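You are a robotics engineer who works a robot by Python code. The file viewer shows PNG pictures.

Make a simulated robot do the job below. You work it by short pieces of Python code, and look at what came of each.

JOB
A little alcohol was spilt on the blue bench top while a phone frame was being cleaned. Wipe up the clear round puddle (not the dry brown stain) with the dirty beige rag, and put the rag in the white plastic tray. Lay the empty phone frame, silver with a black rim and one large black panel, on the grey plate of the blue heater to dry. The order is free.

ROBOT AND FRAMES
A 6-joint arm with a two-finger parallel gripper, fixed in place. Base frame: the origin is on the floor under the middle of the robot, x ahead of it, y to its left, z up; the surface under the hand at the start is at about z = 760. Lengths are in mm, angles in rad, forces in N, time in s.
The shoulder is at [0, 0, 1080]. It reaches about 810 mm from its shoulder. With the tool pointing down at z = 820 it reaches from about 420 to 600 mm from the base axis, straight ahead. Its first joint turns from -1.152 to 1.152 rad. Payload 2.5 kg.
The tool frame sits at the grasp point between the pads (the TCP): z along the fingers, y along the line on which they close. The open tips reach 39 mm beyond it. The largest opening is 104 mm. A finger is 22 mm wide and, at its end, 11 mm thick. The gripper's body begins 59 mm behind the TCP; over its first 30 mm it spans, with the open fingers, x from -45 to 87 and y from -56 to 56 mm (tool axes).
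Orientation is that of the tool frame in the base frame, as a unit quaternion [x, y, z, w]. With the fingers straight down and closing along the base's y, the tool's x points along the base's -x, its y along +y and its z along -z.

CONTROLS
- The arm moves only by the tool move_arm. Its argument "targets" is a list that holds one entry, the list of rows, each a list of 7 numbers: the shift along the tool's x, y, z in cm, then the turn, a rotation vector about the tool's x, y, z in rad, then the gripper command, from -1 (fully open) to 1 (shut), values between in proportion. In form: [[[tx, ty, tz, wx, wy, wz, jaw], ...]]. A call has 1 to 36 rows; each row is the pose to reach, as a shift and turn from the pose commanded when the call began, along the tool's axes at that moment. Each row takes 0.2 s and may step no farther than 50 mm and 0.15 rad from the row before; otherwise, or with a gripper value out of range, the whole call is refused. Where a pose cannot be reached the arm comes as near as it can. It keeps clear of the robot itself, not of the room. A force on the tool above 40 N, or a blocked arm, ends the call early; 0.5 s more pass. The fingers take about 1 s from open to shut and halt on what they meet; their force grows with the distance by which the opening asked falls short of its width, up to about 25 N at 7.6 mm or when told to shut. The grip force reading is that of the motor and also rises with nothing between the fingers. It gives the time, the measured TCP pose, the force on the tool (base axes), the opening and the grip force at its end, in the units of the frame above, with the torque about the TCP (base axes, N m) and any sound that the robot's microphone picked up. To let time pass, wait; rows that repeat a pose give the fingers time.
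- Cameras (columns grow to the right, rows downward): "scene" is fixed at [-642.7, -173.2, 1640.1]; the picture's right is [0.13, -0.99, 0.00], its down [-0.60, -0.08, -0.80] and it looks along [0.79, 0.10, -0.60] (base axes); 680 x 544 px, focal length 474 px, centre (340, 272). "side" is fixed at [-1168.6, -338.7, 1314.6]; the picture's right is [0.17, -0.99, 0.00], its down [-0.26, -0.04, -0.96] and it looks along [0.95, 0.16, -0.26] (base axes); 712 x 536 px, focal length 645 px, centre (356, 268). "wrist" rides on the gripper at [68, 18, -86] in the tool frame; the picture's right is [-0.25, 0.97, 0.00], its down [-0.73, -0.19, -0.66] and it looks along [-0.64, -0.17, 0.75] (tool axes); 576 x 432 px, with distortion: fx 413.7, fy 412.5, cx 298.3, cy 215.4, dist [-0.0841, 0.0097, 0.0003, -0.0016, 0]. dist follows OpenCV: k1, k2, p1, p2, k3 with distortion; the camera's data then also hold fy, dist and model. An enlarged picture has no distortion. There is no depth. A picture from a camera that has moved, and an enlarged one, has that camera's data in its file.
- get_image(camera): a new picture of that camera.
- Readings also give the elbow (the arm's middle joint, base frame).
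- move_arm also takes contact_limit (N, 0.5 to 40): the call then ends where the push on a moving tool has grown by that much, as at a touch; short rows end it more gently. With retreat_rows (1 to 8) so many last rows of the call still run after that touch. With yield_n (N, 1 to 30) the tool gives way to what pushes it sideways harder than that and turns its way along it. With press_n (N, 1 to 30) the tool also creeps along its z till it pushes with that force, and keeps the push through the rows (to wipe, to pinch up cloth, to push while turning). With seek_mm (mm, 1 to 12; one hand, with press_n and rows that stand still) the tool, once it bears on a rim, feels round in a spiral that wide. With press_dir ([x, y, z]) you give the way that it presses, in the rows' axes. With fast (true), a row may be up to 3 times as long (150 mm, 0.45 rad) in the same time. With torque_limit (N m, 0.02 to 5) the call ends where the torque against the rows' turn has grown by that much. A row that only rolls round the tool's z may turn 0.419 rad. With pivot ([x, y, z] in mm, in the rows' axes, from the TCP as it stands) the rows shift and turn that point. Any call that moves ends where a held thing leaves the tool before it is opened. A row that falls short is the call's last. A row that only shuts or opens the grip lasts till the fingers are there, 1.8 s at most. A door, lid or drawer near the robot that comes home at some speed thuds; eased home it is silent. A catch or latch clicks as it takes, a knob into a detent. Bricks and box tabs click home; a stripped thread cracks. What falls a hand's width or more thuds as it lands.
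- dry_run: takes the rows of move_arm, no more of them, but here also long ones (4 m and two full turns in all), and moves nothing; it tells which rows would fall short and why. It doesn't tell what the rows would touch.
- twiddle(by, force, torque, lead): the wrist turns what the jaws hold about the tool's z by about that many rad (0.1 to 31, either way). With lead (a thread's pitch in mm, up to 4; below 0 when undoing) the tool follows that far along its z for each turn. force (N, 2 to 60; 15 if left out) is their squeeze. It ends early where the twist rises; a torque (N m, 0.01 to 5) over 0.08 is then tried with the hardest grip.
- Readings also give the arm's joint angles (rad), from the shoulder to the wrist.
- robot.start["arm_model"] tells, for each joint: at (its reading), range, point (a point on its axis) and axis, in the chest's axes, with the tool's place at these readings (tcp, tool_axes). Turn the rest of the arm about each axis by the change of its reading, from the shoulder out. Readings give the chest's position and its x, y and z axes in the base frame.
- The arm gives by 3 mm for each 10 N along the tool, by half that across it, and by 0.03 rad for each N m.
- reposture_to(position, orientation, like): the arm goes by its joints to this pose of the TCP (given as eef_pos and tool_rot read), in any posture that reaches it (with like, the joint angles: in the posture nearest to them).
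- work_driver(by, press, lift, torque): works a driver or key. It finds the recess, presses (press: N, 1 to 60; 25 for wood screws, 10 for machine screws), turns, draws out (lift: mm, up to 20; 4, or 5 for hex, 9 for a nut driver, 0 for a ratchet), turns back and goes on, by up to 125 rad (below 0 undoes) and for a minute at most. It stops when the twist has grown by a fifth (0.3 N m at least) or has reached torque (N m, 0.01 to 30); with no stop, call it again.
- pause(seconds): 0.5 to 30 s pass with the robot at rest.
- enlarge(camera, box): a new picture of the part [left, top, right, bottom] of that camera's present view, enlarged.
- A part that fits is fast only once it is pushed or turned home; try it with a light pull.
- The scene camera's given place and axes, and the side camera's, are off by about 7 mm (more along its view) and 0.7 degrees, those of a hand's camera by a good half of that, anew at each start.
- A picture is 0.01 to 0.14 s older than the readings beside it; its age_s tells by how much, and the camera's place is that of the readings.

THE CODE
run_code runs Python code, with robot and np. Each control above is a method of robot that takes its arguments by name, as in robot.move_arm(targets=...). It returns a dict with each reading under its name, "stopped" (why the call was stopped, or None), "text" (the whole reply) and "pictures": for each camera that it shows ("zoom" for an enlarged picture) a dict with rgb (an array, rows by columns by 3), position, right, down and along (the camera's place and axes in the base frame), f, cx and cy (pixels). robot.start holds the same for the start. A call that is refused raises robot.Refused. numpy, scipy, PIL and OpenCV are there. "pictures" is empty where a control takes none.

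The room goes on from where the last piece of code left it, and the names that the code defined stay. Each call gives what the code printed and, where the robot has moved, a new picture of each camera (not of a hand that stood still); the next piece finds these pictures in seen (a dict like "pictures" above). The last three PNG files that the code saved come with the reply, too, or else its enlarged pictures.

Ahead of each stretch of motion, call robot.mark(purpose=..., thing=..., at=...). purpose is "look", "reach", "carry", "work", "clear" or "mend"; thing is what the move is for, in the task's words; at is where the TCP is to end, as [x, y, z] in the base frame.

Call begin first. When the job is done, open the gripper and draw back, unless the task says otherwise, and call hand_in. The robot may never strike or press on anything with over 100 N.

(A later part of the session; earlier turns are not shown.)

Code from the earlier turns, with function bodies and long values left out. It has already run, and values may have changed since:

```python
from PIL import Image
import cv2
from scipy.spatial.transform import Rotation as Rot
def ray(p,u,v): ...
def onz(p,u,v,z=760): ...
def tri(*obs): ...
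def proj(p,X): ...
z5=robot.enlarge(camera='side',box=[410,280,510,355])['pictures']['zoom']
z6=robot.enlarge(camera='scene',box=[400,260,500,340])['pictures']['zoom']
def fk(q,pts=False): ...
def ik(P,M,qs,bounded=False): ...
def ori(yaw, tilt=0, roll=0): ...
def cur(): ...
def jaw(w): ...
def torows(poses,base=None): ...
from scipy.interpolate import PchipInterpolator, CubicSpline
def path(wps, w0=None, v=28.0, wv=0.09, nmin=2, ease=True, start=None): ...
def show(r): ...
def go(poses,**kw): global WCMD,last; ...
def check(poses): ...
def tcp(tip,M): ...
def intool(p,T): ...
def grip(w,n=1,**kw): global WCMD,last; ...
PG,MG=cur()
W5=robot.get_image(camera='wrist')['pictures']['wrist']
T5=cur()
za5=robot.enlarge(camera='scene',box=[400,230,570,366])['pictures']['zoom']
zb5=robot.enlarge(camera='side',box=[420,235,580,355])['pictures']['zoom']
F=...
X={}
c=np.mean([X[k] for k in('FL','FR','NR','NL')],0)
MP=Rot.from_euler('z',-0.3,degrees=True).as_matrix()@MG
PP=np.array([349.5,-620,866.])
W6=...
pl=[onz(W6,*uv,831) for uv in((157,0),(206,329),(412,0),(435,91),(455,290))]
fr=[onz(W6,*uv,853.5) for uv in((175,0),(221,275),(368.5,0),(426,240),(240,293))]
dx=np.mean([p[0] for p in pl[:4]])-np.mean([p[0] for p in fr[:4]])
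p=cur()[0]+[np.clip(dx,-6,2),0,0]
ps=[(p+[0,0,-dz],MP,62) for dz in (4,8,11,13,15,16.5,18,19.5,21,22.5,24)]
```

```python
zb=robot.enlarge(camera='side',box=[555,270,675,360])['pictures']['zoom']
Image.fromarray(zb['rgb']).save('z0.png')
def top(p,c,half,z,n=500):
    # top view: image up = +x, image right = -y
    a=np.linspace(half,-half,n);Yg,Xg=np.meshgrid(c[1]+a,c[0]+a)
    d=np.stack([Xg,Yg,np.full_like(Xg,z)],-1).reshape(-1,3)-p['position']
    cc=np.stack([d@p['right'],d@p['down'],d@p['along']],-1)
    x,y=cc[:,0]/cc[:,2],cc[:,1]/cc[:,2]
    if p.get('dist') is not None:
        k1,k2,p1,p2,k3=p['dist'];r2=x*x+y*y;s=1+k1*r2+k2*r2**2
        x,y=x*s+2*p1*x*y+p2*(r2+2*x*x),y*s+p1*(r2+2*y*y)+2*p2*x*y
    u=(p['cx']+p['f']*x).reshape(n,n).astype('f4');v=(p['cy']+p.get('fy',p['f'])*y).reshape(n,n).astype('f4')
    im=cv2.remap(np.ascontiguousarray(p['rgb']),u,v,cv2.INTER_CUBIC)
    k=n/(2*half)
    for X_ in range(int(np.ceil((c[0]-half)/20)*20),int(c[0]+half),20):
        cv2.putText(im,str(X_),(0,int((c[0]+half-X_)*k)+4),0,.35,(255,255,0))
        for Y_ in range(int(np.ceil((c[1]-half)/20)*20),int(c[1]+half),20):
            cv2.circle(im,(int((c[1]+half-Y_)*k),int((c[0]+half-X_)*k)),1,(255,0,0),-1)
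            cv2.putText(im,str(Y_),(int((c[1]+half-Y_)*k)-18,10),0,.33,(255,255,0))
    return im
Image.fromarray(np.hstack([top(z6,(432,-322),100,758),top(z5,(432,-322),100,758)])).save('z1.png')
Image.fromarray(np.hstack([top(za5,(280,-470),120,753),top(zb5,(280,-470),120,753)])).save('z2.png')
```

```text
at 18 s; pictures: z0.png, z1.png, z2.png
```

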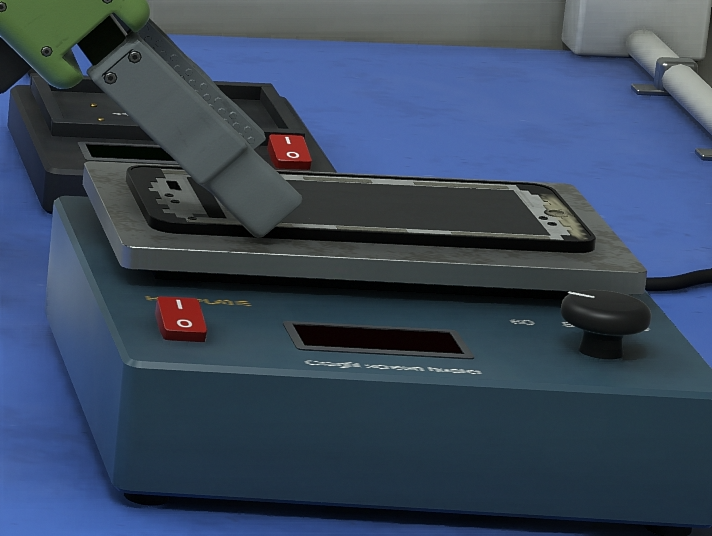

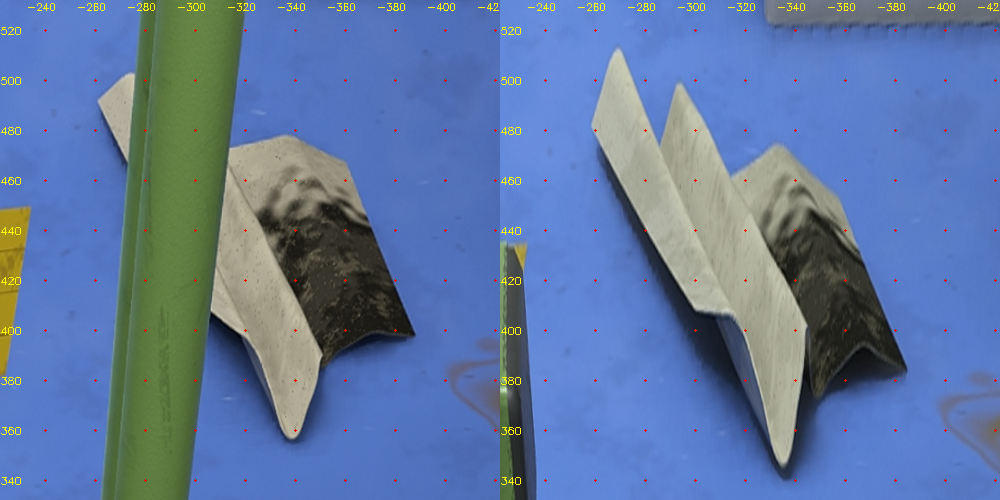

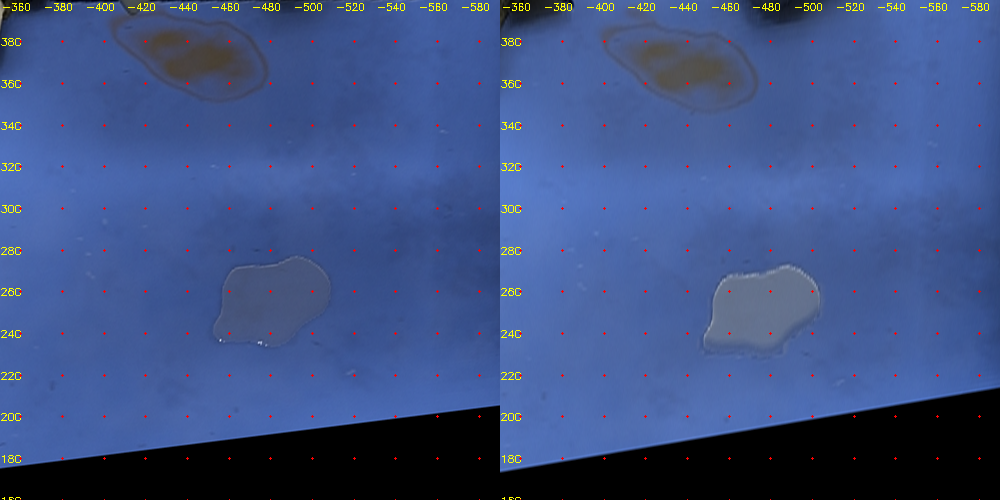

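```python
p,M=cur()
MR=ori(28,0)
PR=np.array([428,-307,799.])
ps=path([(p+[0,8,18],M,88),(p+[5,70,60],M,88),(np.array([412,-360,905.]),ori(42,10),72),(PR+[0,0,45],MR,66)],w0=88,v=30,wv=0.11)
if check(ps):
    robot.mark(purpose='clear',thing='empty phone frame',at=(p+[5,70,60]).round().tolist())
    grip(88)
    robot.mark(purpose='reach',thing='dirty beige rag',at=PR.tolist())
    r=go(ps)
    W7=robot.get_image(camera='wrist')['pictures']['wrist'];T7=cur()
    Image.fromarray(top(W7,(430,-305),100,765,700)).save('z0.png')
    zb=robot.enlarge(camera='scene',box=[500,240,680,384])['pictures']['zoom']
    Image.fromarray(zb['rgb']).save('z1.png')
```

```text
[ 350. -616.  879.] [ 0.92  1.38  0.    0.66 -1.1   0.71 -2.02] 0.0 0.06
[ 350. -605.  896.] [ 0.91  1.29  0.    0.79 -1.15  0.69 -1.94] 0.0 0.13
[ 352. -581.  916.] [ 0.88  1.17  0.    0.97 -1.23  0.67 -1.81] 0.0 0.18
[ 354. -555.  928.] [ 0.84  1.09  0.    1.12 -1.32  0.67 -1.69] 0.0 0.15
[ 357. -534.  929.] [ 0.81  1.06  0.    1.15 -1.25  0.73 -1.69] 0.0 0.07
[ 361. -513.  928.] [ 0.79  1.04  0.    1.15 -1.15  0.8  -1.72] 0.0 0.1
[ 366. -493.  927.] [ 0.76  1.04  0.    1.14 -1.05  0.88 -1.75] 0.0 0.09
[ 372. -474.  926.] [ 0.74  1.04  0.    1.12 -0.97  0.96 -1.76] 0.0 0.08
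[ 378. -455.  924.] [ 0.72  1.04  0.    1.09 -0.9   1.04 -1.77] 0.0 0.08
[ 385. -437.  921.] [ 0.7   1.04  0.    1.06 -0.83  1.11 -1.77] 0.0 0.07
[ 392. -419.  918.] [ 0.69  1.05  0.    1.03 -0.77  1.18 -1.76] 0.0 0.07
[ 398. -400.  915.] [ 0.67  1.06  0.    1.01 -0.7   1.24 -1.74] 0.0 0.06
[ 405. -382.  911.] [ 0.66  1.06  0.    1.   -0.64  1.28 -1.71] 0.0 0.06
[ 411. -364.  906.] [ 0.65  1.07  0.    1.   -0.57  1.31 -1.67] 0.0 0.07
[ 416. -345.  895.] [ 0.64  1.06  0.    1.06 -0.49  1.25 -1.58] 0.0 0.09
[ 422. -327.  873.] [ 0.63  1.07  0.    1.13 -0.39  1.14 -1.48] 0.0 0.11
[ 426. -313.  853.] [ 0.63  1.08  0.    1.18 -0.31  1.04 -1.41] 0.0 0.09
[ 428. -307.  844.] [ 0.62  1.09  0.    1.2  -0.27  1.   -1.38] 0.0 0.04
every row is in reach
{'stopped': None, 'time': 18.8, 'eef_pos': [349.2, -618.0, 868.2], 'tool_rot': [-0.642, 0.654, -0.279, -0.286], 'contact_force': [-0.1, 0.1, 1.1], 'moment': [0.02, 0.0, -0.02], 'grip_width': 87.5, 'finger_force': 0.0, 'joint angles': [0.923, 1.412, 0.0, 0.618, -1.087, 0.712, -2.033]}
['mean force: [-0.52, 0.34, 0.45]', "joints allow a turn about the tool's z of: [5.061, -0.873]"]
{'stopped': None, 'time': 22.9, 'eef_pos': [427.4, -308.3, 843.2], 'tool_rot': [-0.242, 0.97, 0.001, -0.001], 'contact_force': [-0.2, 0.4, 0.2], 'moment': [0.01, -0.02, 0.02], 'grip_width': 66.5, 'finger_force': 0.0, 'joint angles': [0.623, 1.091, 0.0, 1.196, -0.267, 1.004, -1.381]}
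["joints allow a turn about the tool's z of: [4.363, -1.571]"]
at 23 s; pictures: scene, wrist, side, z0.png, z1.png
```

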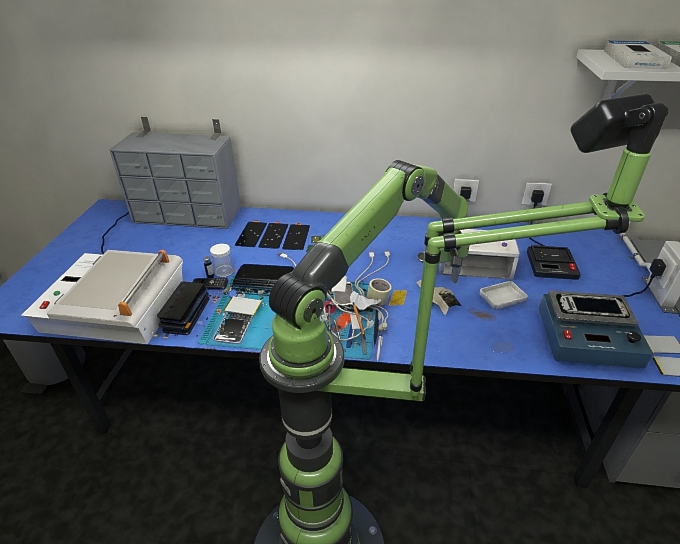

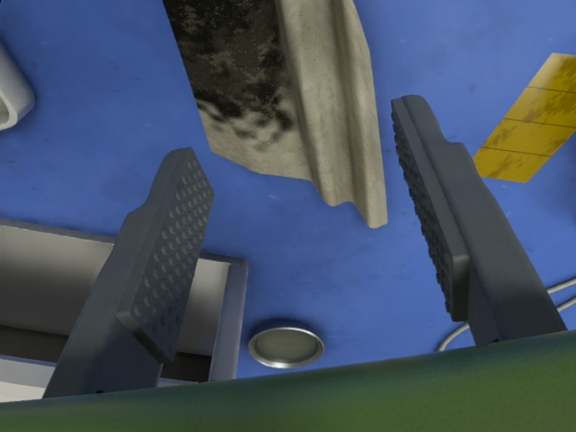

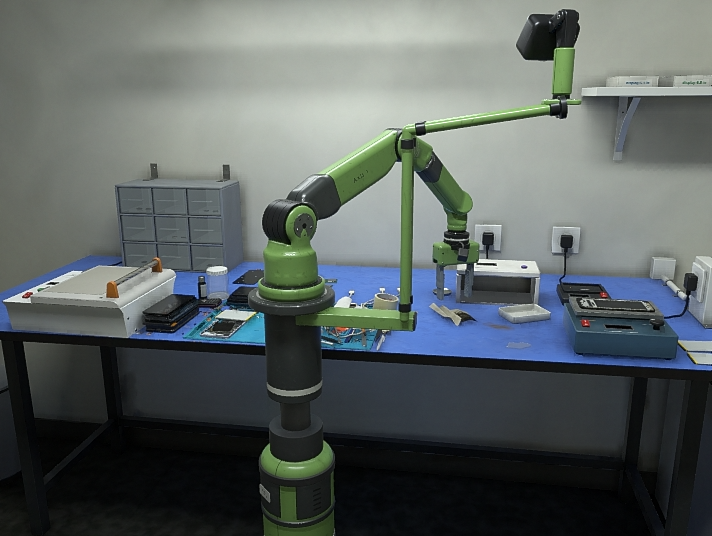

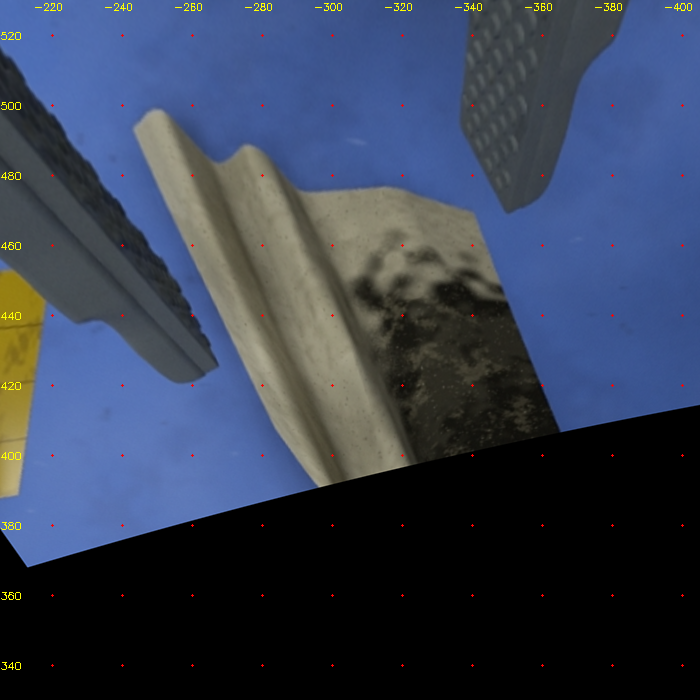

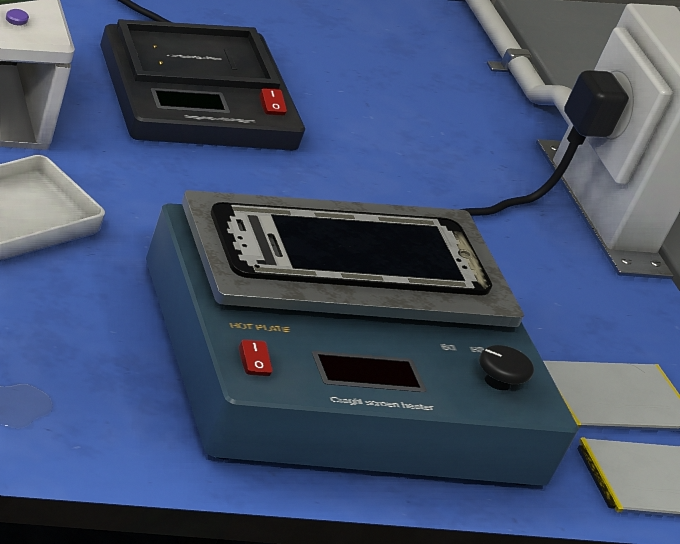

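```python
MR=ori(26,0)
PR=np.array([424,-313,800.])
robot.mark(purpose='reach',thing='dirty beige rag',at=PR.tolist())
r=go(path([(PR+[0,0,24],MR,38),(PR+[0,0,4],MR,38)],v=12))
r=grip(38,5,press_n=4)
za=robot.enlarge(camera='scene',box=[400,260,500,340])['pictures']['zoom']
zb=robot.enlarge(camera='side',box=[405,270,515,352])['pictures']['zoom']
Image.fromarray(za['rgb']).save('z0.png');Image.fromarray(zb['rgb']).save('z1.png')
```

```text
{'stopped': None, 'time': 24.4, 'eef_pos': [424.6, -313.3, 805.7], 'tool_rot': [-0.226, 0.974, 0.002, -0.002], 'contact_force': [-0.2, -0.1, -0.1], 'moment': [0.03, 0.0, 0.02], 'grip_width': 37.5, 'finger_force': 0.0, 'joint angles': [0.637, 1.171, 0.0, 1.169, -0.246, 0.937, -1.342]}
["joints allow a turn about the tool's z of: [4.363, -1.571]"]
{'stopped': None, 'time': 25.7, 'eef_pos': [424.3, -312.4, 798.3], 'tool_rot': [-0.226, 0.974, 0.003, -0.002], 'contact_force': [-0.1, 0.2, 0.3], 'moment': [0.03, 0.02, 0.04], 'grip_width': 37.5, 'finger_force': 0.1, 'joint angles': [0.637, 1.19, 0.0, 1.164, -0.241, 0.923, -1.339]}
['mean force: [0.13, 0.18, 0.13]', "joints allow a turn about the tool's z of: [4.363, -1.571]"]
at 26 s; pictures: scene, wrist, side, z0.png, z1.png
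```

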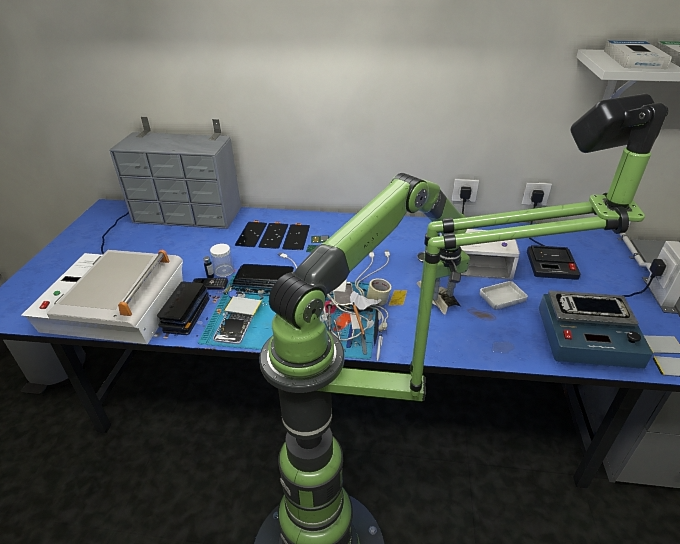

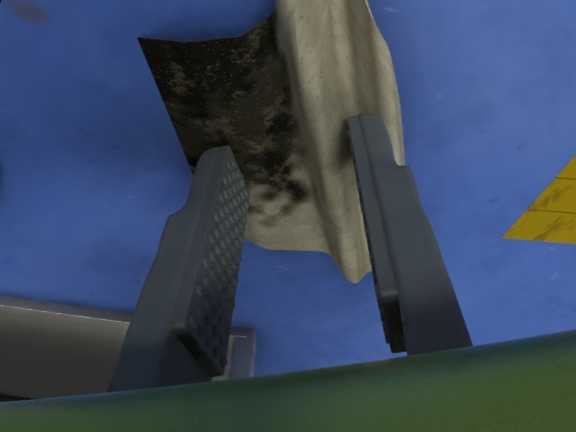

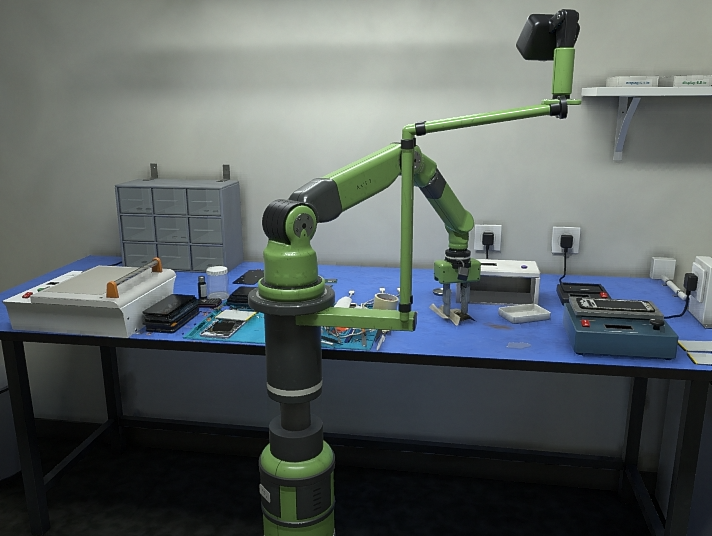

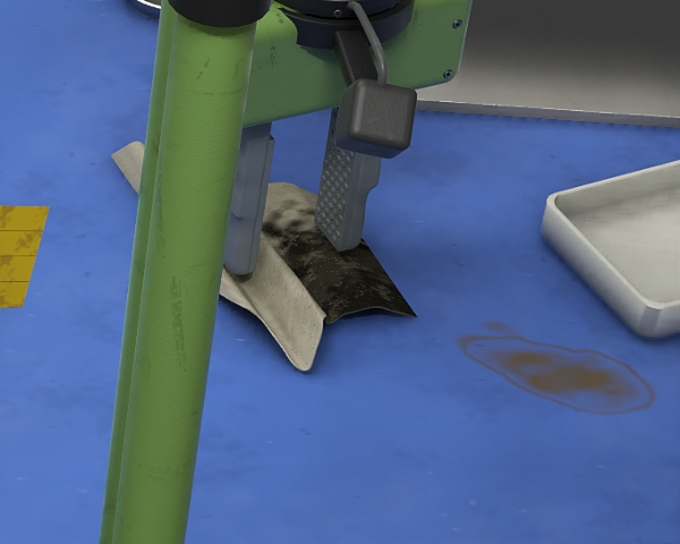

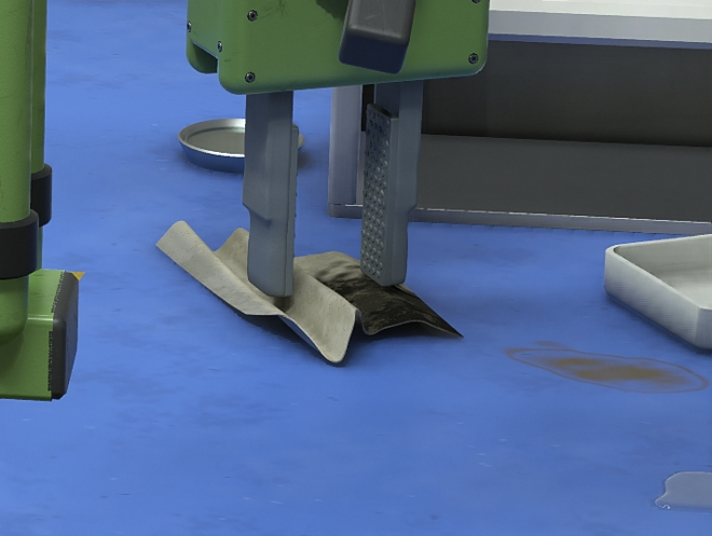

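```python
r=grip(38,8,press_n=4)
za=robot.enlarge(camera='scene',box=[400,260,500,340])['pictures']['zoom']
zb=robot.enlarge(camera='side',box=[405,270,515,352])['pictures']['zoom']
Image.fromarray(za['rgb']).save('z0.png');Image.fromarray(zb['rgb']).save('z1.png')
```

```text
{'stopped': None, 'time': 27.5, 'eef_pos': [422.6, -312.8, 789.7], 'tool_rot': [-0.226, 0.974, 0.003, -0.002], 'contact_force': [-0.3, -0.3, 3.3], 'moment': [0.05, 0.03, 0.01], 'grip_width': 37.3, 'finger_force': 0.1, 'joint angles': [0.637, 1.211, 0.0, 1.154, -0.237, 0.911, -1.335]}
['mean force: [-0.14, -0.17, 1.0]', "joints allow a turn about the tool's z of: [4.363, -1.571]"]
at 28 s; pictures: scene, wrist, side, z0.png, z1.png
```

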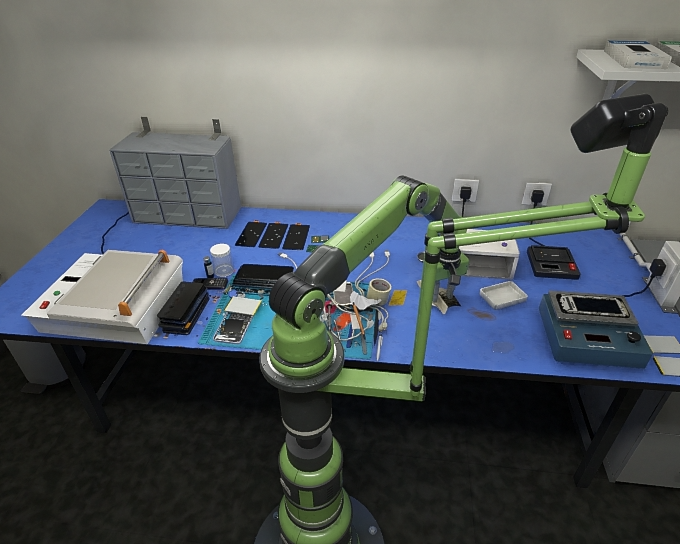

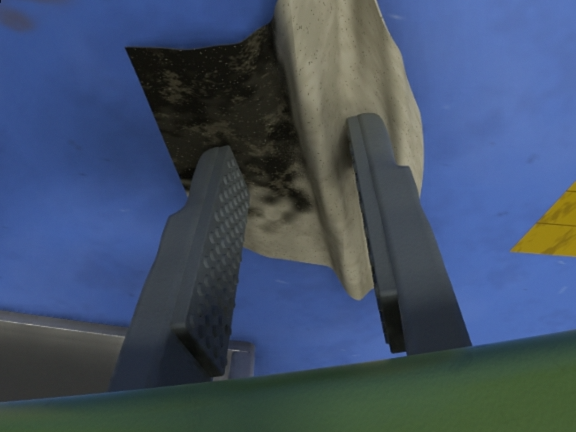

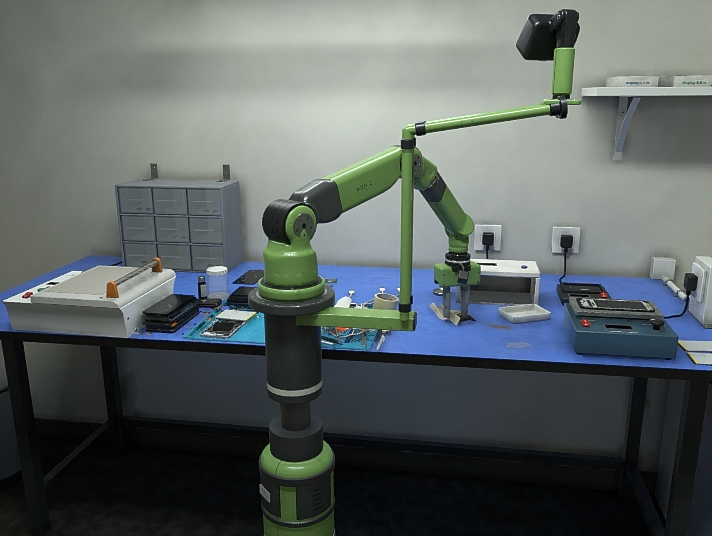

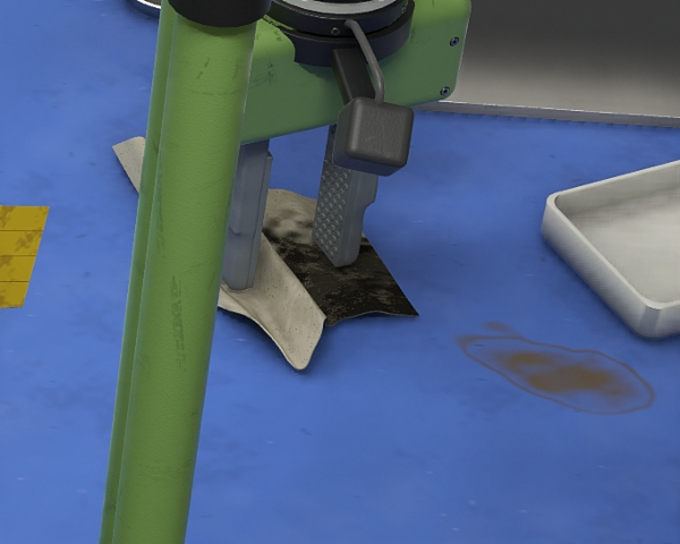

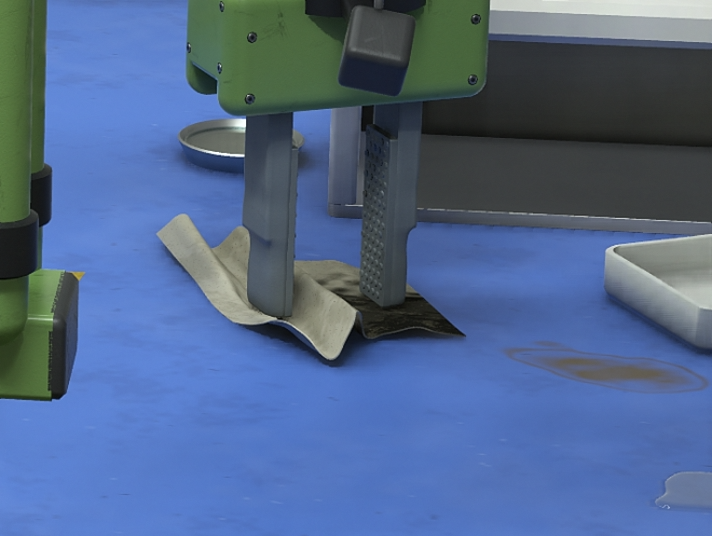

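```python
r=grip(0,2,press_n=3)
za=robot.enlarge(camera='scene',box=[400,260,500,340])['pictures']['zoom']
zb=robot.enlarge(camera='side',box=[405,270,515,352])['pictures']['zoom']
Image.fromarray(za['rgb']).save('z0.png');Image.fromarray(zb['rgb']).save('z1.png')
```

```text
{'stopped': None, 'time': 32.9, 'eef_pos': [424.0, -311.5, 784.1], 'tool_rot': [-0.227, 0.974, 0.002, 0.002], 'contact_force': [-0.6, -0.4, 3.2], 'moment': [0.0, 0.03, -0.02], 'grip_width': 2.1, 'finger_force': 4.6, 'joint angles': [0.637, 1.222, 0.0, 1.152, -0.23, 0.895, -1.333]}
['mean force: [-0.71, 0.1, 2.83]', "joints allow a turn about the tool's z of: [4.363, -1.571]"]
at 33 s; pictures: scene, wrist, side, z0.png, z1.png
```

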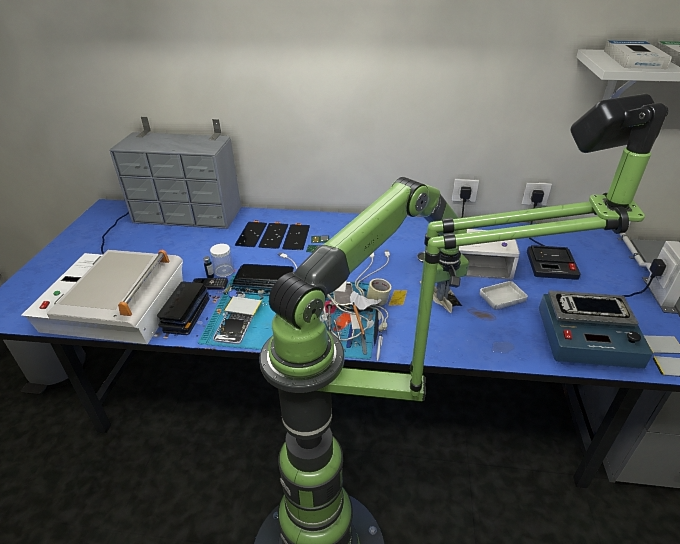

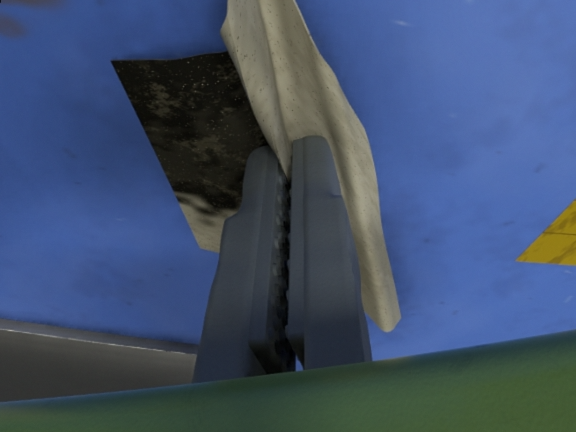

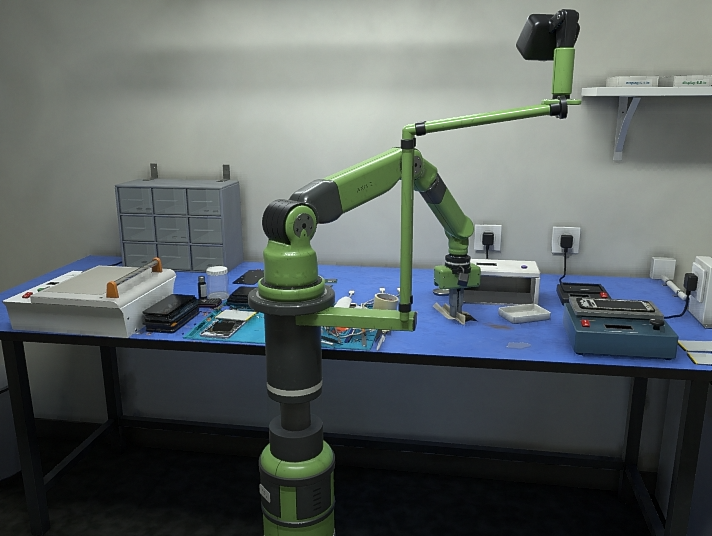

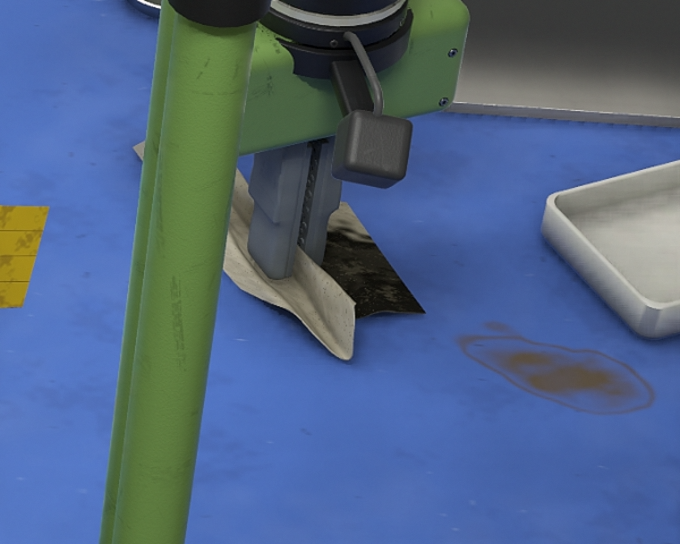

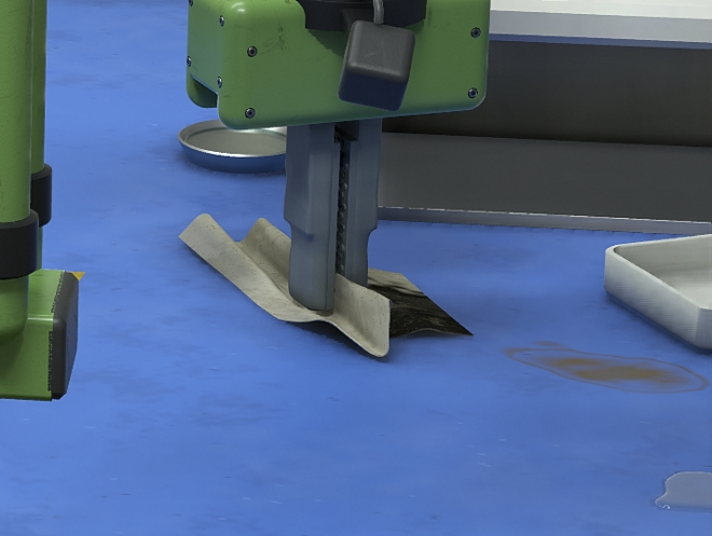

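```python
p,M=cur()
MW=ori(-40,0)
A=np.array([239,-424,785.])
ps=path([(p+[0,0,22],M,0),(p+[-30,-15,50],ori(16,0),0),(A+[22,14,42],ori(-34,0),0),(A+[0,0,22],MW,0)],v=22,wv=0.1)
if check(ps+[(np.array([x,y,783.]),MW,0) for x,y in((239,-424),(239,-482),(253,-492),(268,-492))]):
    robot.mark(purpose='carry',thing='dirty beige rag',at=A.tolist())
    r=go(ps)
    W8=robot.get_image(camera='wrist')['pictures']['wrist'];T8=cur()
    za=robot.enlarge(camera='scene',box=[425,285,555,389])['pictures']['zoom']
    zb=robot.enlarge(camera='side',box=[440,285,570,383])['pictures']['zoom']
    Image.fromarray(za['rgb']).save('z0.png');Image.fromarray(zb['rgb']).save('z1.png')
```

```text
[ 424. -312.  792.] [ 0.64  1.2   0.    1.17 -0.23  0.9  -1.34] 0.0 0.02
[ 424. -312.  807.] [ 0.64  1.17  0.    1.18 -0.24  0.93 -1.34] 0.0 0.03
[ 414. -317.  824.] [ 0.65  1.11  0.    1.23 -0.24  0.93 -1.28] 0.0 0.07
[ 396. -326.  834.] [ 0.69  1.07  0.    1.29 -0.24  0.91 -1.22] 0.0 0.06
[ 381. -334.  834.] [ 0.72  1.05  0.    1.33 -0.23  0.89 -1.15] 0.0 0.07
[ 367. -342.  834.] [ 0.75  1.04  0.    1.36 -0.23  0.87 -1.08] 0.0 0.07
[ 353. -351.  834.] [ 0.78  1.03  0.    1.38 -0.22  0.85 -1.01] 0.0 0.07
[ 339. -360.  833.] [ 0.82  1.03  0.    1.4  -0.22  0.83 -0.95] 0.0 0.06
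[ 324. -369.  833.] [ 0.85  1.02  0.    1.42 -0.21  0.82 -0.89] 0.0 0.06
[ 310. -378.  832.] [ 0.88  1.02  0.    1.43 -0.21  0.81 -0.83] 0.0 0.06
[ 296. -387.  831.] [ 0.92  1.02  0.    1.44 -0.21  0.8  -0.77] 0.0 0.06
[ 282. -397.  829.] [ 0.95  1.02  0.    1.44 -0.21  0.79 -0.7 ] 0.0 0.06
[ 268. -406.  828.] [ 0.99  1.02  0.    1.44 -0.21  0.79 -0.64] 0.0 0.06
[ 254. -414.  823.] [ 1.02  1.03  0.    1.44 -0.2   0.78 -0.6 ] 0.0 0.05
[ 244. -421.  812.] [ 1.05  1.06  0.    1.43 -0.2   0.76 -0.57] 0.0 0.03
[ 239. -424.  807.] [ 1.06  1.07  0.    1.43 -0.19  0.75 -0.55] 0.0 0.01
[ 239. -424.  783.] [ 1.06  1.13  0.    1.41 -0.18  0.71 -0.54] 0.0 0.06
[ 239. -482.  783.] [ 1.11  1.26  0.    1.07 -0.25  0.95 -0.67] 0.0 0.34
[ 253. -492.  783.] [ 1.1   1.31  0.    0.94 -0.28  1.04 -0.68] 0.0 0.13
[ 268. -492.  783.] [ 1.07  1.33  0.    0.88 -0.29  1.09 -0.67] 0.0 0.07
every row is in reach
{'stopped': None, 'time': 36.6, 'eef_pos': [238.8, -425.0, 807.1], 'tool_rot': [0.342, 0.94, -0.002, -0.001], 'contact_force': [0.4, 0.5, 0.2], 'moment': [0.03, -0.01, 0.02], 'grip_width': 2.1, 'finger_force': 4.6, 'joint angles': [1.058, 1.07, 0.0, 1.422, -0.197, 0.754, -0.555]}
["joints allow a turn about the tool's z of: [3.491, -2.443]"]
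at 37 s; pictures: scene, wrist, side, z0.png, z1.png
```

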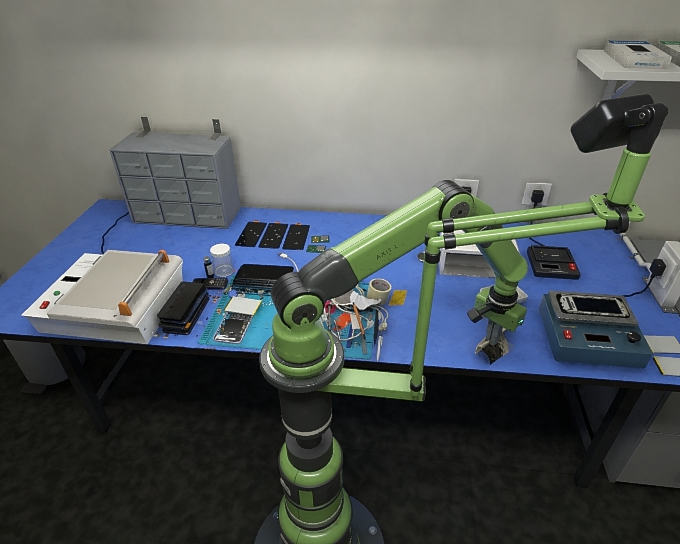

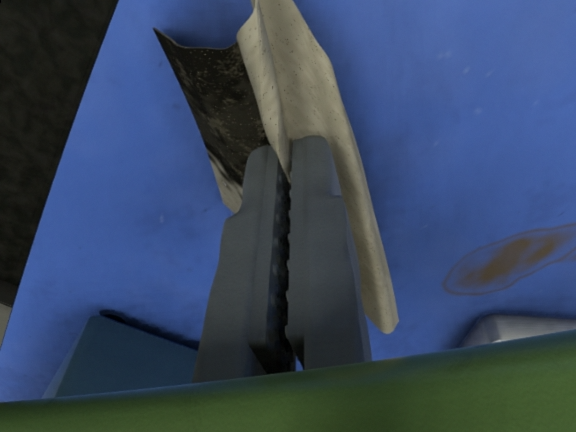

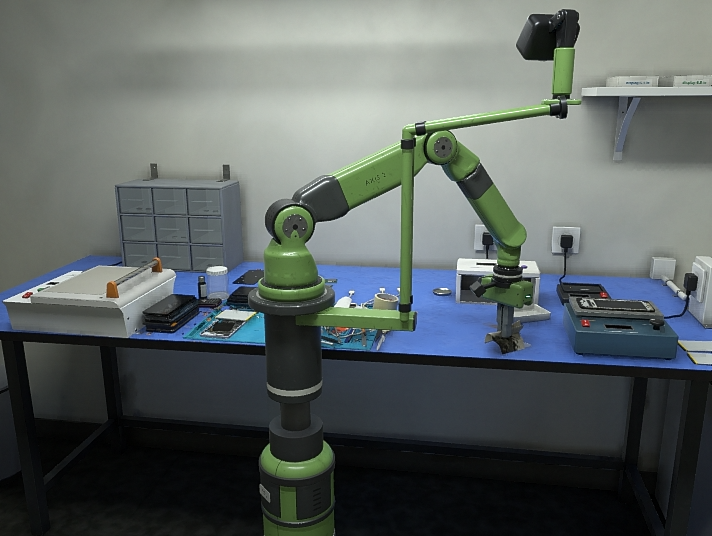

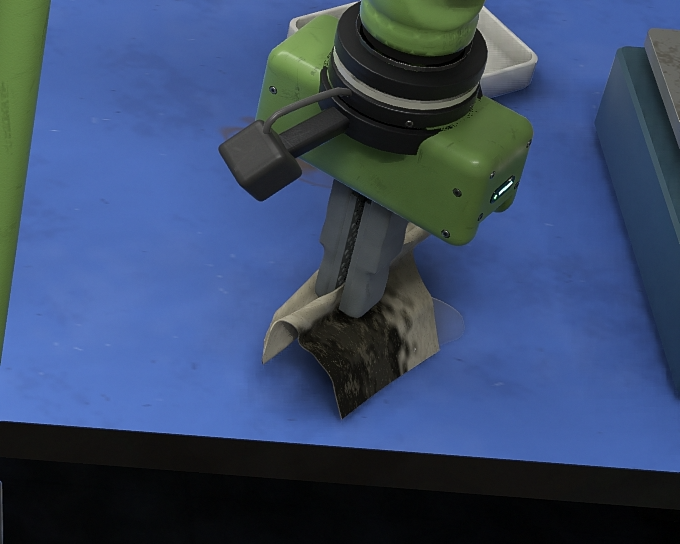

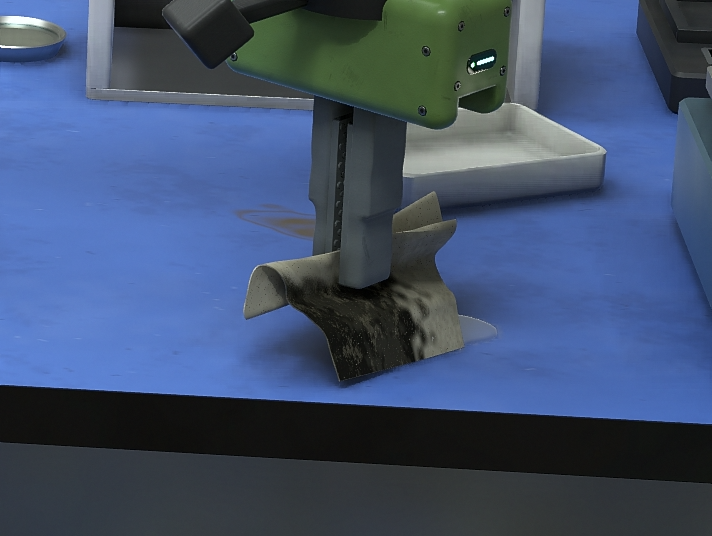

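```python
robot.mark(purpose='work',thing='clear round puddle',at=[239,-480,784])
r=go(path([(np.array([258,-416,785.]),MW,0)],v=8))
def wipe(pts,step=8,hold=0,n=4):
    p0=cur()[0];P=np.array([p0[:2]]+list(pts),float)
    s=np.r_[0,np.cumsum(np.linalg.norm(np.diff(P,axis=0),axis=1))]
    f=PchipInterpolator(s,P);k=int(np.ceil(s[-1]/step))
    ps=[(p0,MW,0)]*hold+[(np.r_[f(u),p0[2]],MW,0) for u in np.linspace(0,s[-1],k+1)[1:]]
    print(len(ps));return go(ps,press_n=n)
if not r['stopped']:
    r=wipe([(266,-435),(267,-484),(260,-492),(253,-484),(253,-432),(246,-425),(239,-432),(239,-480)],hold=3)
za=robot.enlarge(camera='scene',box=[425,285,555,389])['pictures']['zoom']
zb=robot.enlarge(camera='side',box=[440,285,570,383])['pictures']['zoom']
Image.fromarray(za['rgb']).save('z0.png');Image.fromarray(zb['rgb']).save('z1.png')
```

```text
{'stopped': None, 'time': 38.3, 'eef_pos': [257.7, -415.7, 785.1], 'tool_rot': [0.341, 0.94, -0.001, 0.0], 'contact_force': [-0.5, -0.4, 3.1], 'moment': [-0.04, 0.04, 0.01], 'grip_width': 2.1, 'finger_force': 4.9, 'joint angles': [1.016, 1.127, 0.0, 1.393, -0.19, 0.719, -0.501]}
["joints allow a turn about the tool's z of: [3.491, -2.443]"]
30
{'stopped': None, 'time': 44.7, 'eef_pos': [238.8, -479.0, 781.5], 'tool_rot': [0.345, 0.939, 0.003, 0.002], 'contact_force': [-0.1, 1.5, 5.5], 'moment': [0.04, -0.01, -0.01], 'grip_width': 2.1, 'finger_force': 4.8, 'joint angles': [1.11, 1.251, 0.0, 1.08, -0.241, 0.946, -0.663]}
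["joints allow a turn about the tool's z of: [3.665, -2.269]"]
at 45 s; pictures: scene, wrist, side, z0.png, z1.png
```

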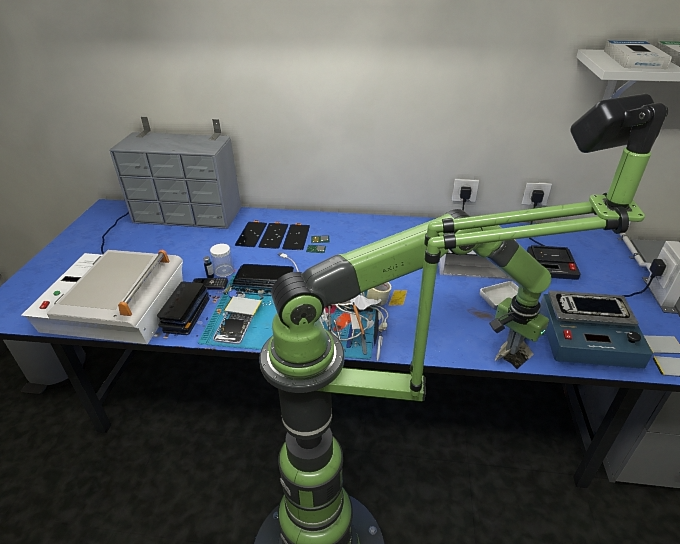

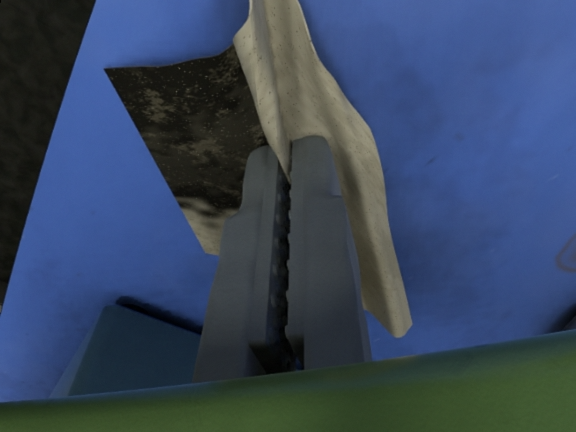

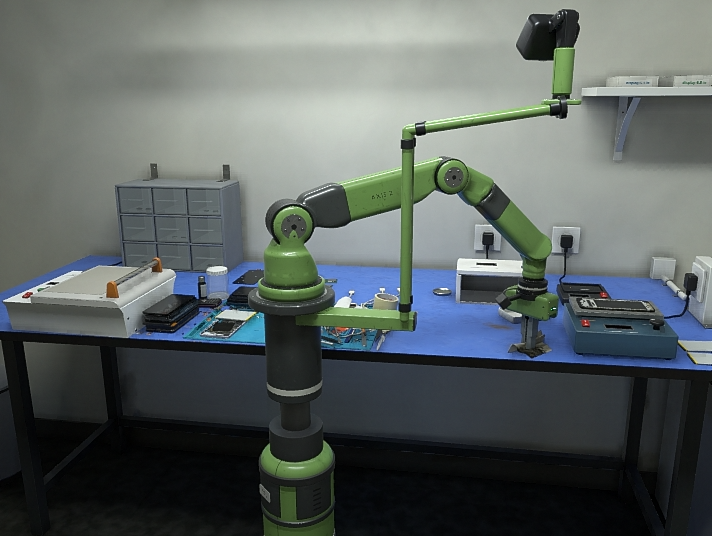

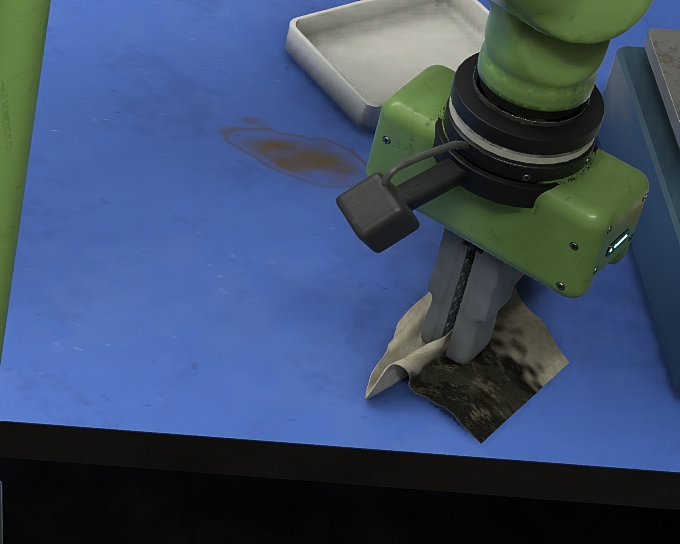

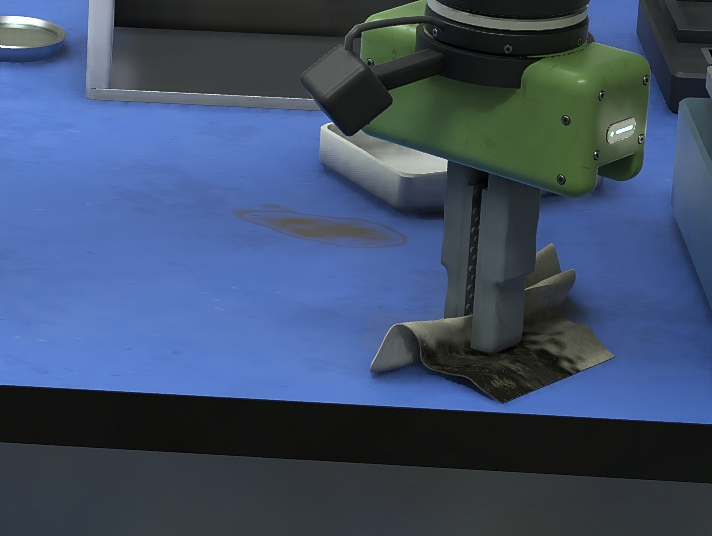

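```python
robot.mark(purpose='work',thing='clear round puddle',at=[276,-452,783])
r=wipe([(250,-464),(276,-452)])
robot.mark(purpose='carry',thing='dirty beige rag',at=[448,-486,795])
p,M=cur()
r=go(path([(p+[5,0,25],MW,0),(np.array([330,-460,845.]),ori(-48,0),0)],v=20))
za=robot.enlarge(camera='scene',box=[445,305,555,393])['pictures']['zoom']
zb=robot.enlarge(camera='side',box=[458,300,578,390])['pictures']['zoom']
Image.fromarray(za['rgb']).save('z0.png');Image.fromarray(zb['rgb']).save('z1.png')
Image.fromarray(np.vstack([np.hstack([top(za5,(255,-480),70,753,400),top(zb5,(255,-480),70,753,400)]),np.hstack([top(za,(255,-480),70,753,400),top(zb,(255,-480),70,753,400)])])).save('z2.png')
```

```text
6
{'stopped': None, 'time': 46.3, 'eef_pos': [274.5, -453.7, 783.0], 'tool_rot': [0.34, 0.94, -0.001, -0.002], 'contact_force': [-1.5, -2.3, 5.3], 'moment': [-0.03, -0.02, 0.01], 'grip_width': 2.1, 'finger_force': 4.2, 'joint angles': [1.025, 1.234, 0.0, 1.124, -0.246, 0.913, -0.567]}
["joints allow a turn about the tool's z of: [3.491, -2.443]"]
{'stopped': None, 'time': 48.1, 'eef_pos': [332.1, -459.7, 843.0], 'tool_rot': [0.408, 0.913, 0.0, 0.001], 'contact_force': [-0.3, -0.2, 0.4], 'moment': [-0.02, -0.04, -0.01], 'grip_width': 2.1, 'finger_force': 4.7, 'joint angles': [0.948, 1.227, 0.0, 0.88, -0.33, 1.215, -0.445]}
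["joints allow a turn about the tool's z of: [3.316, -2.443]"]
at 48 s; pictures: scene, wrist, side, z0.png, z1.png, z2.png
```

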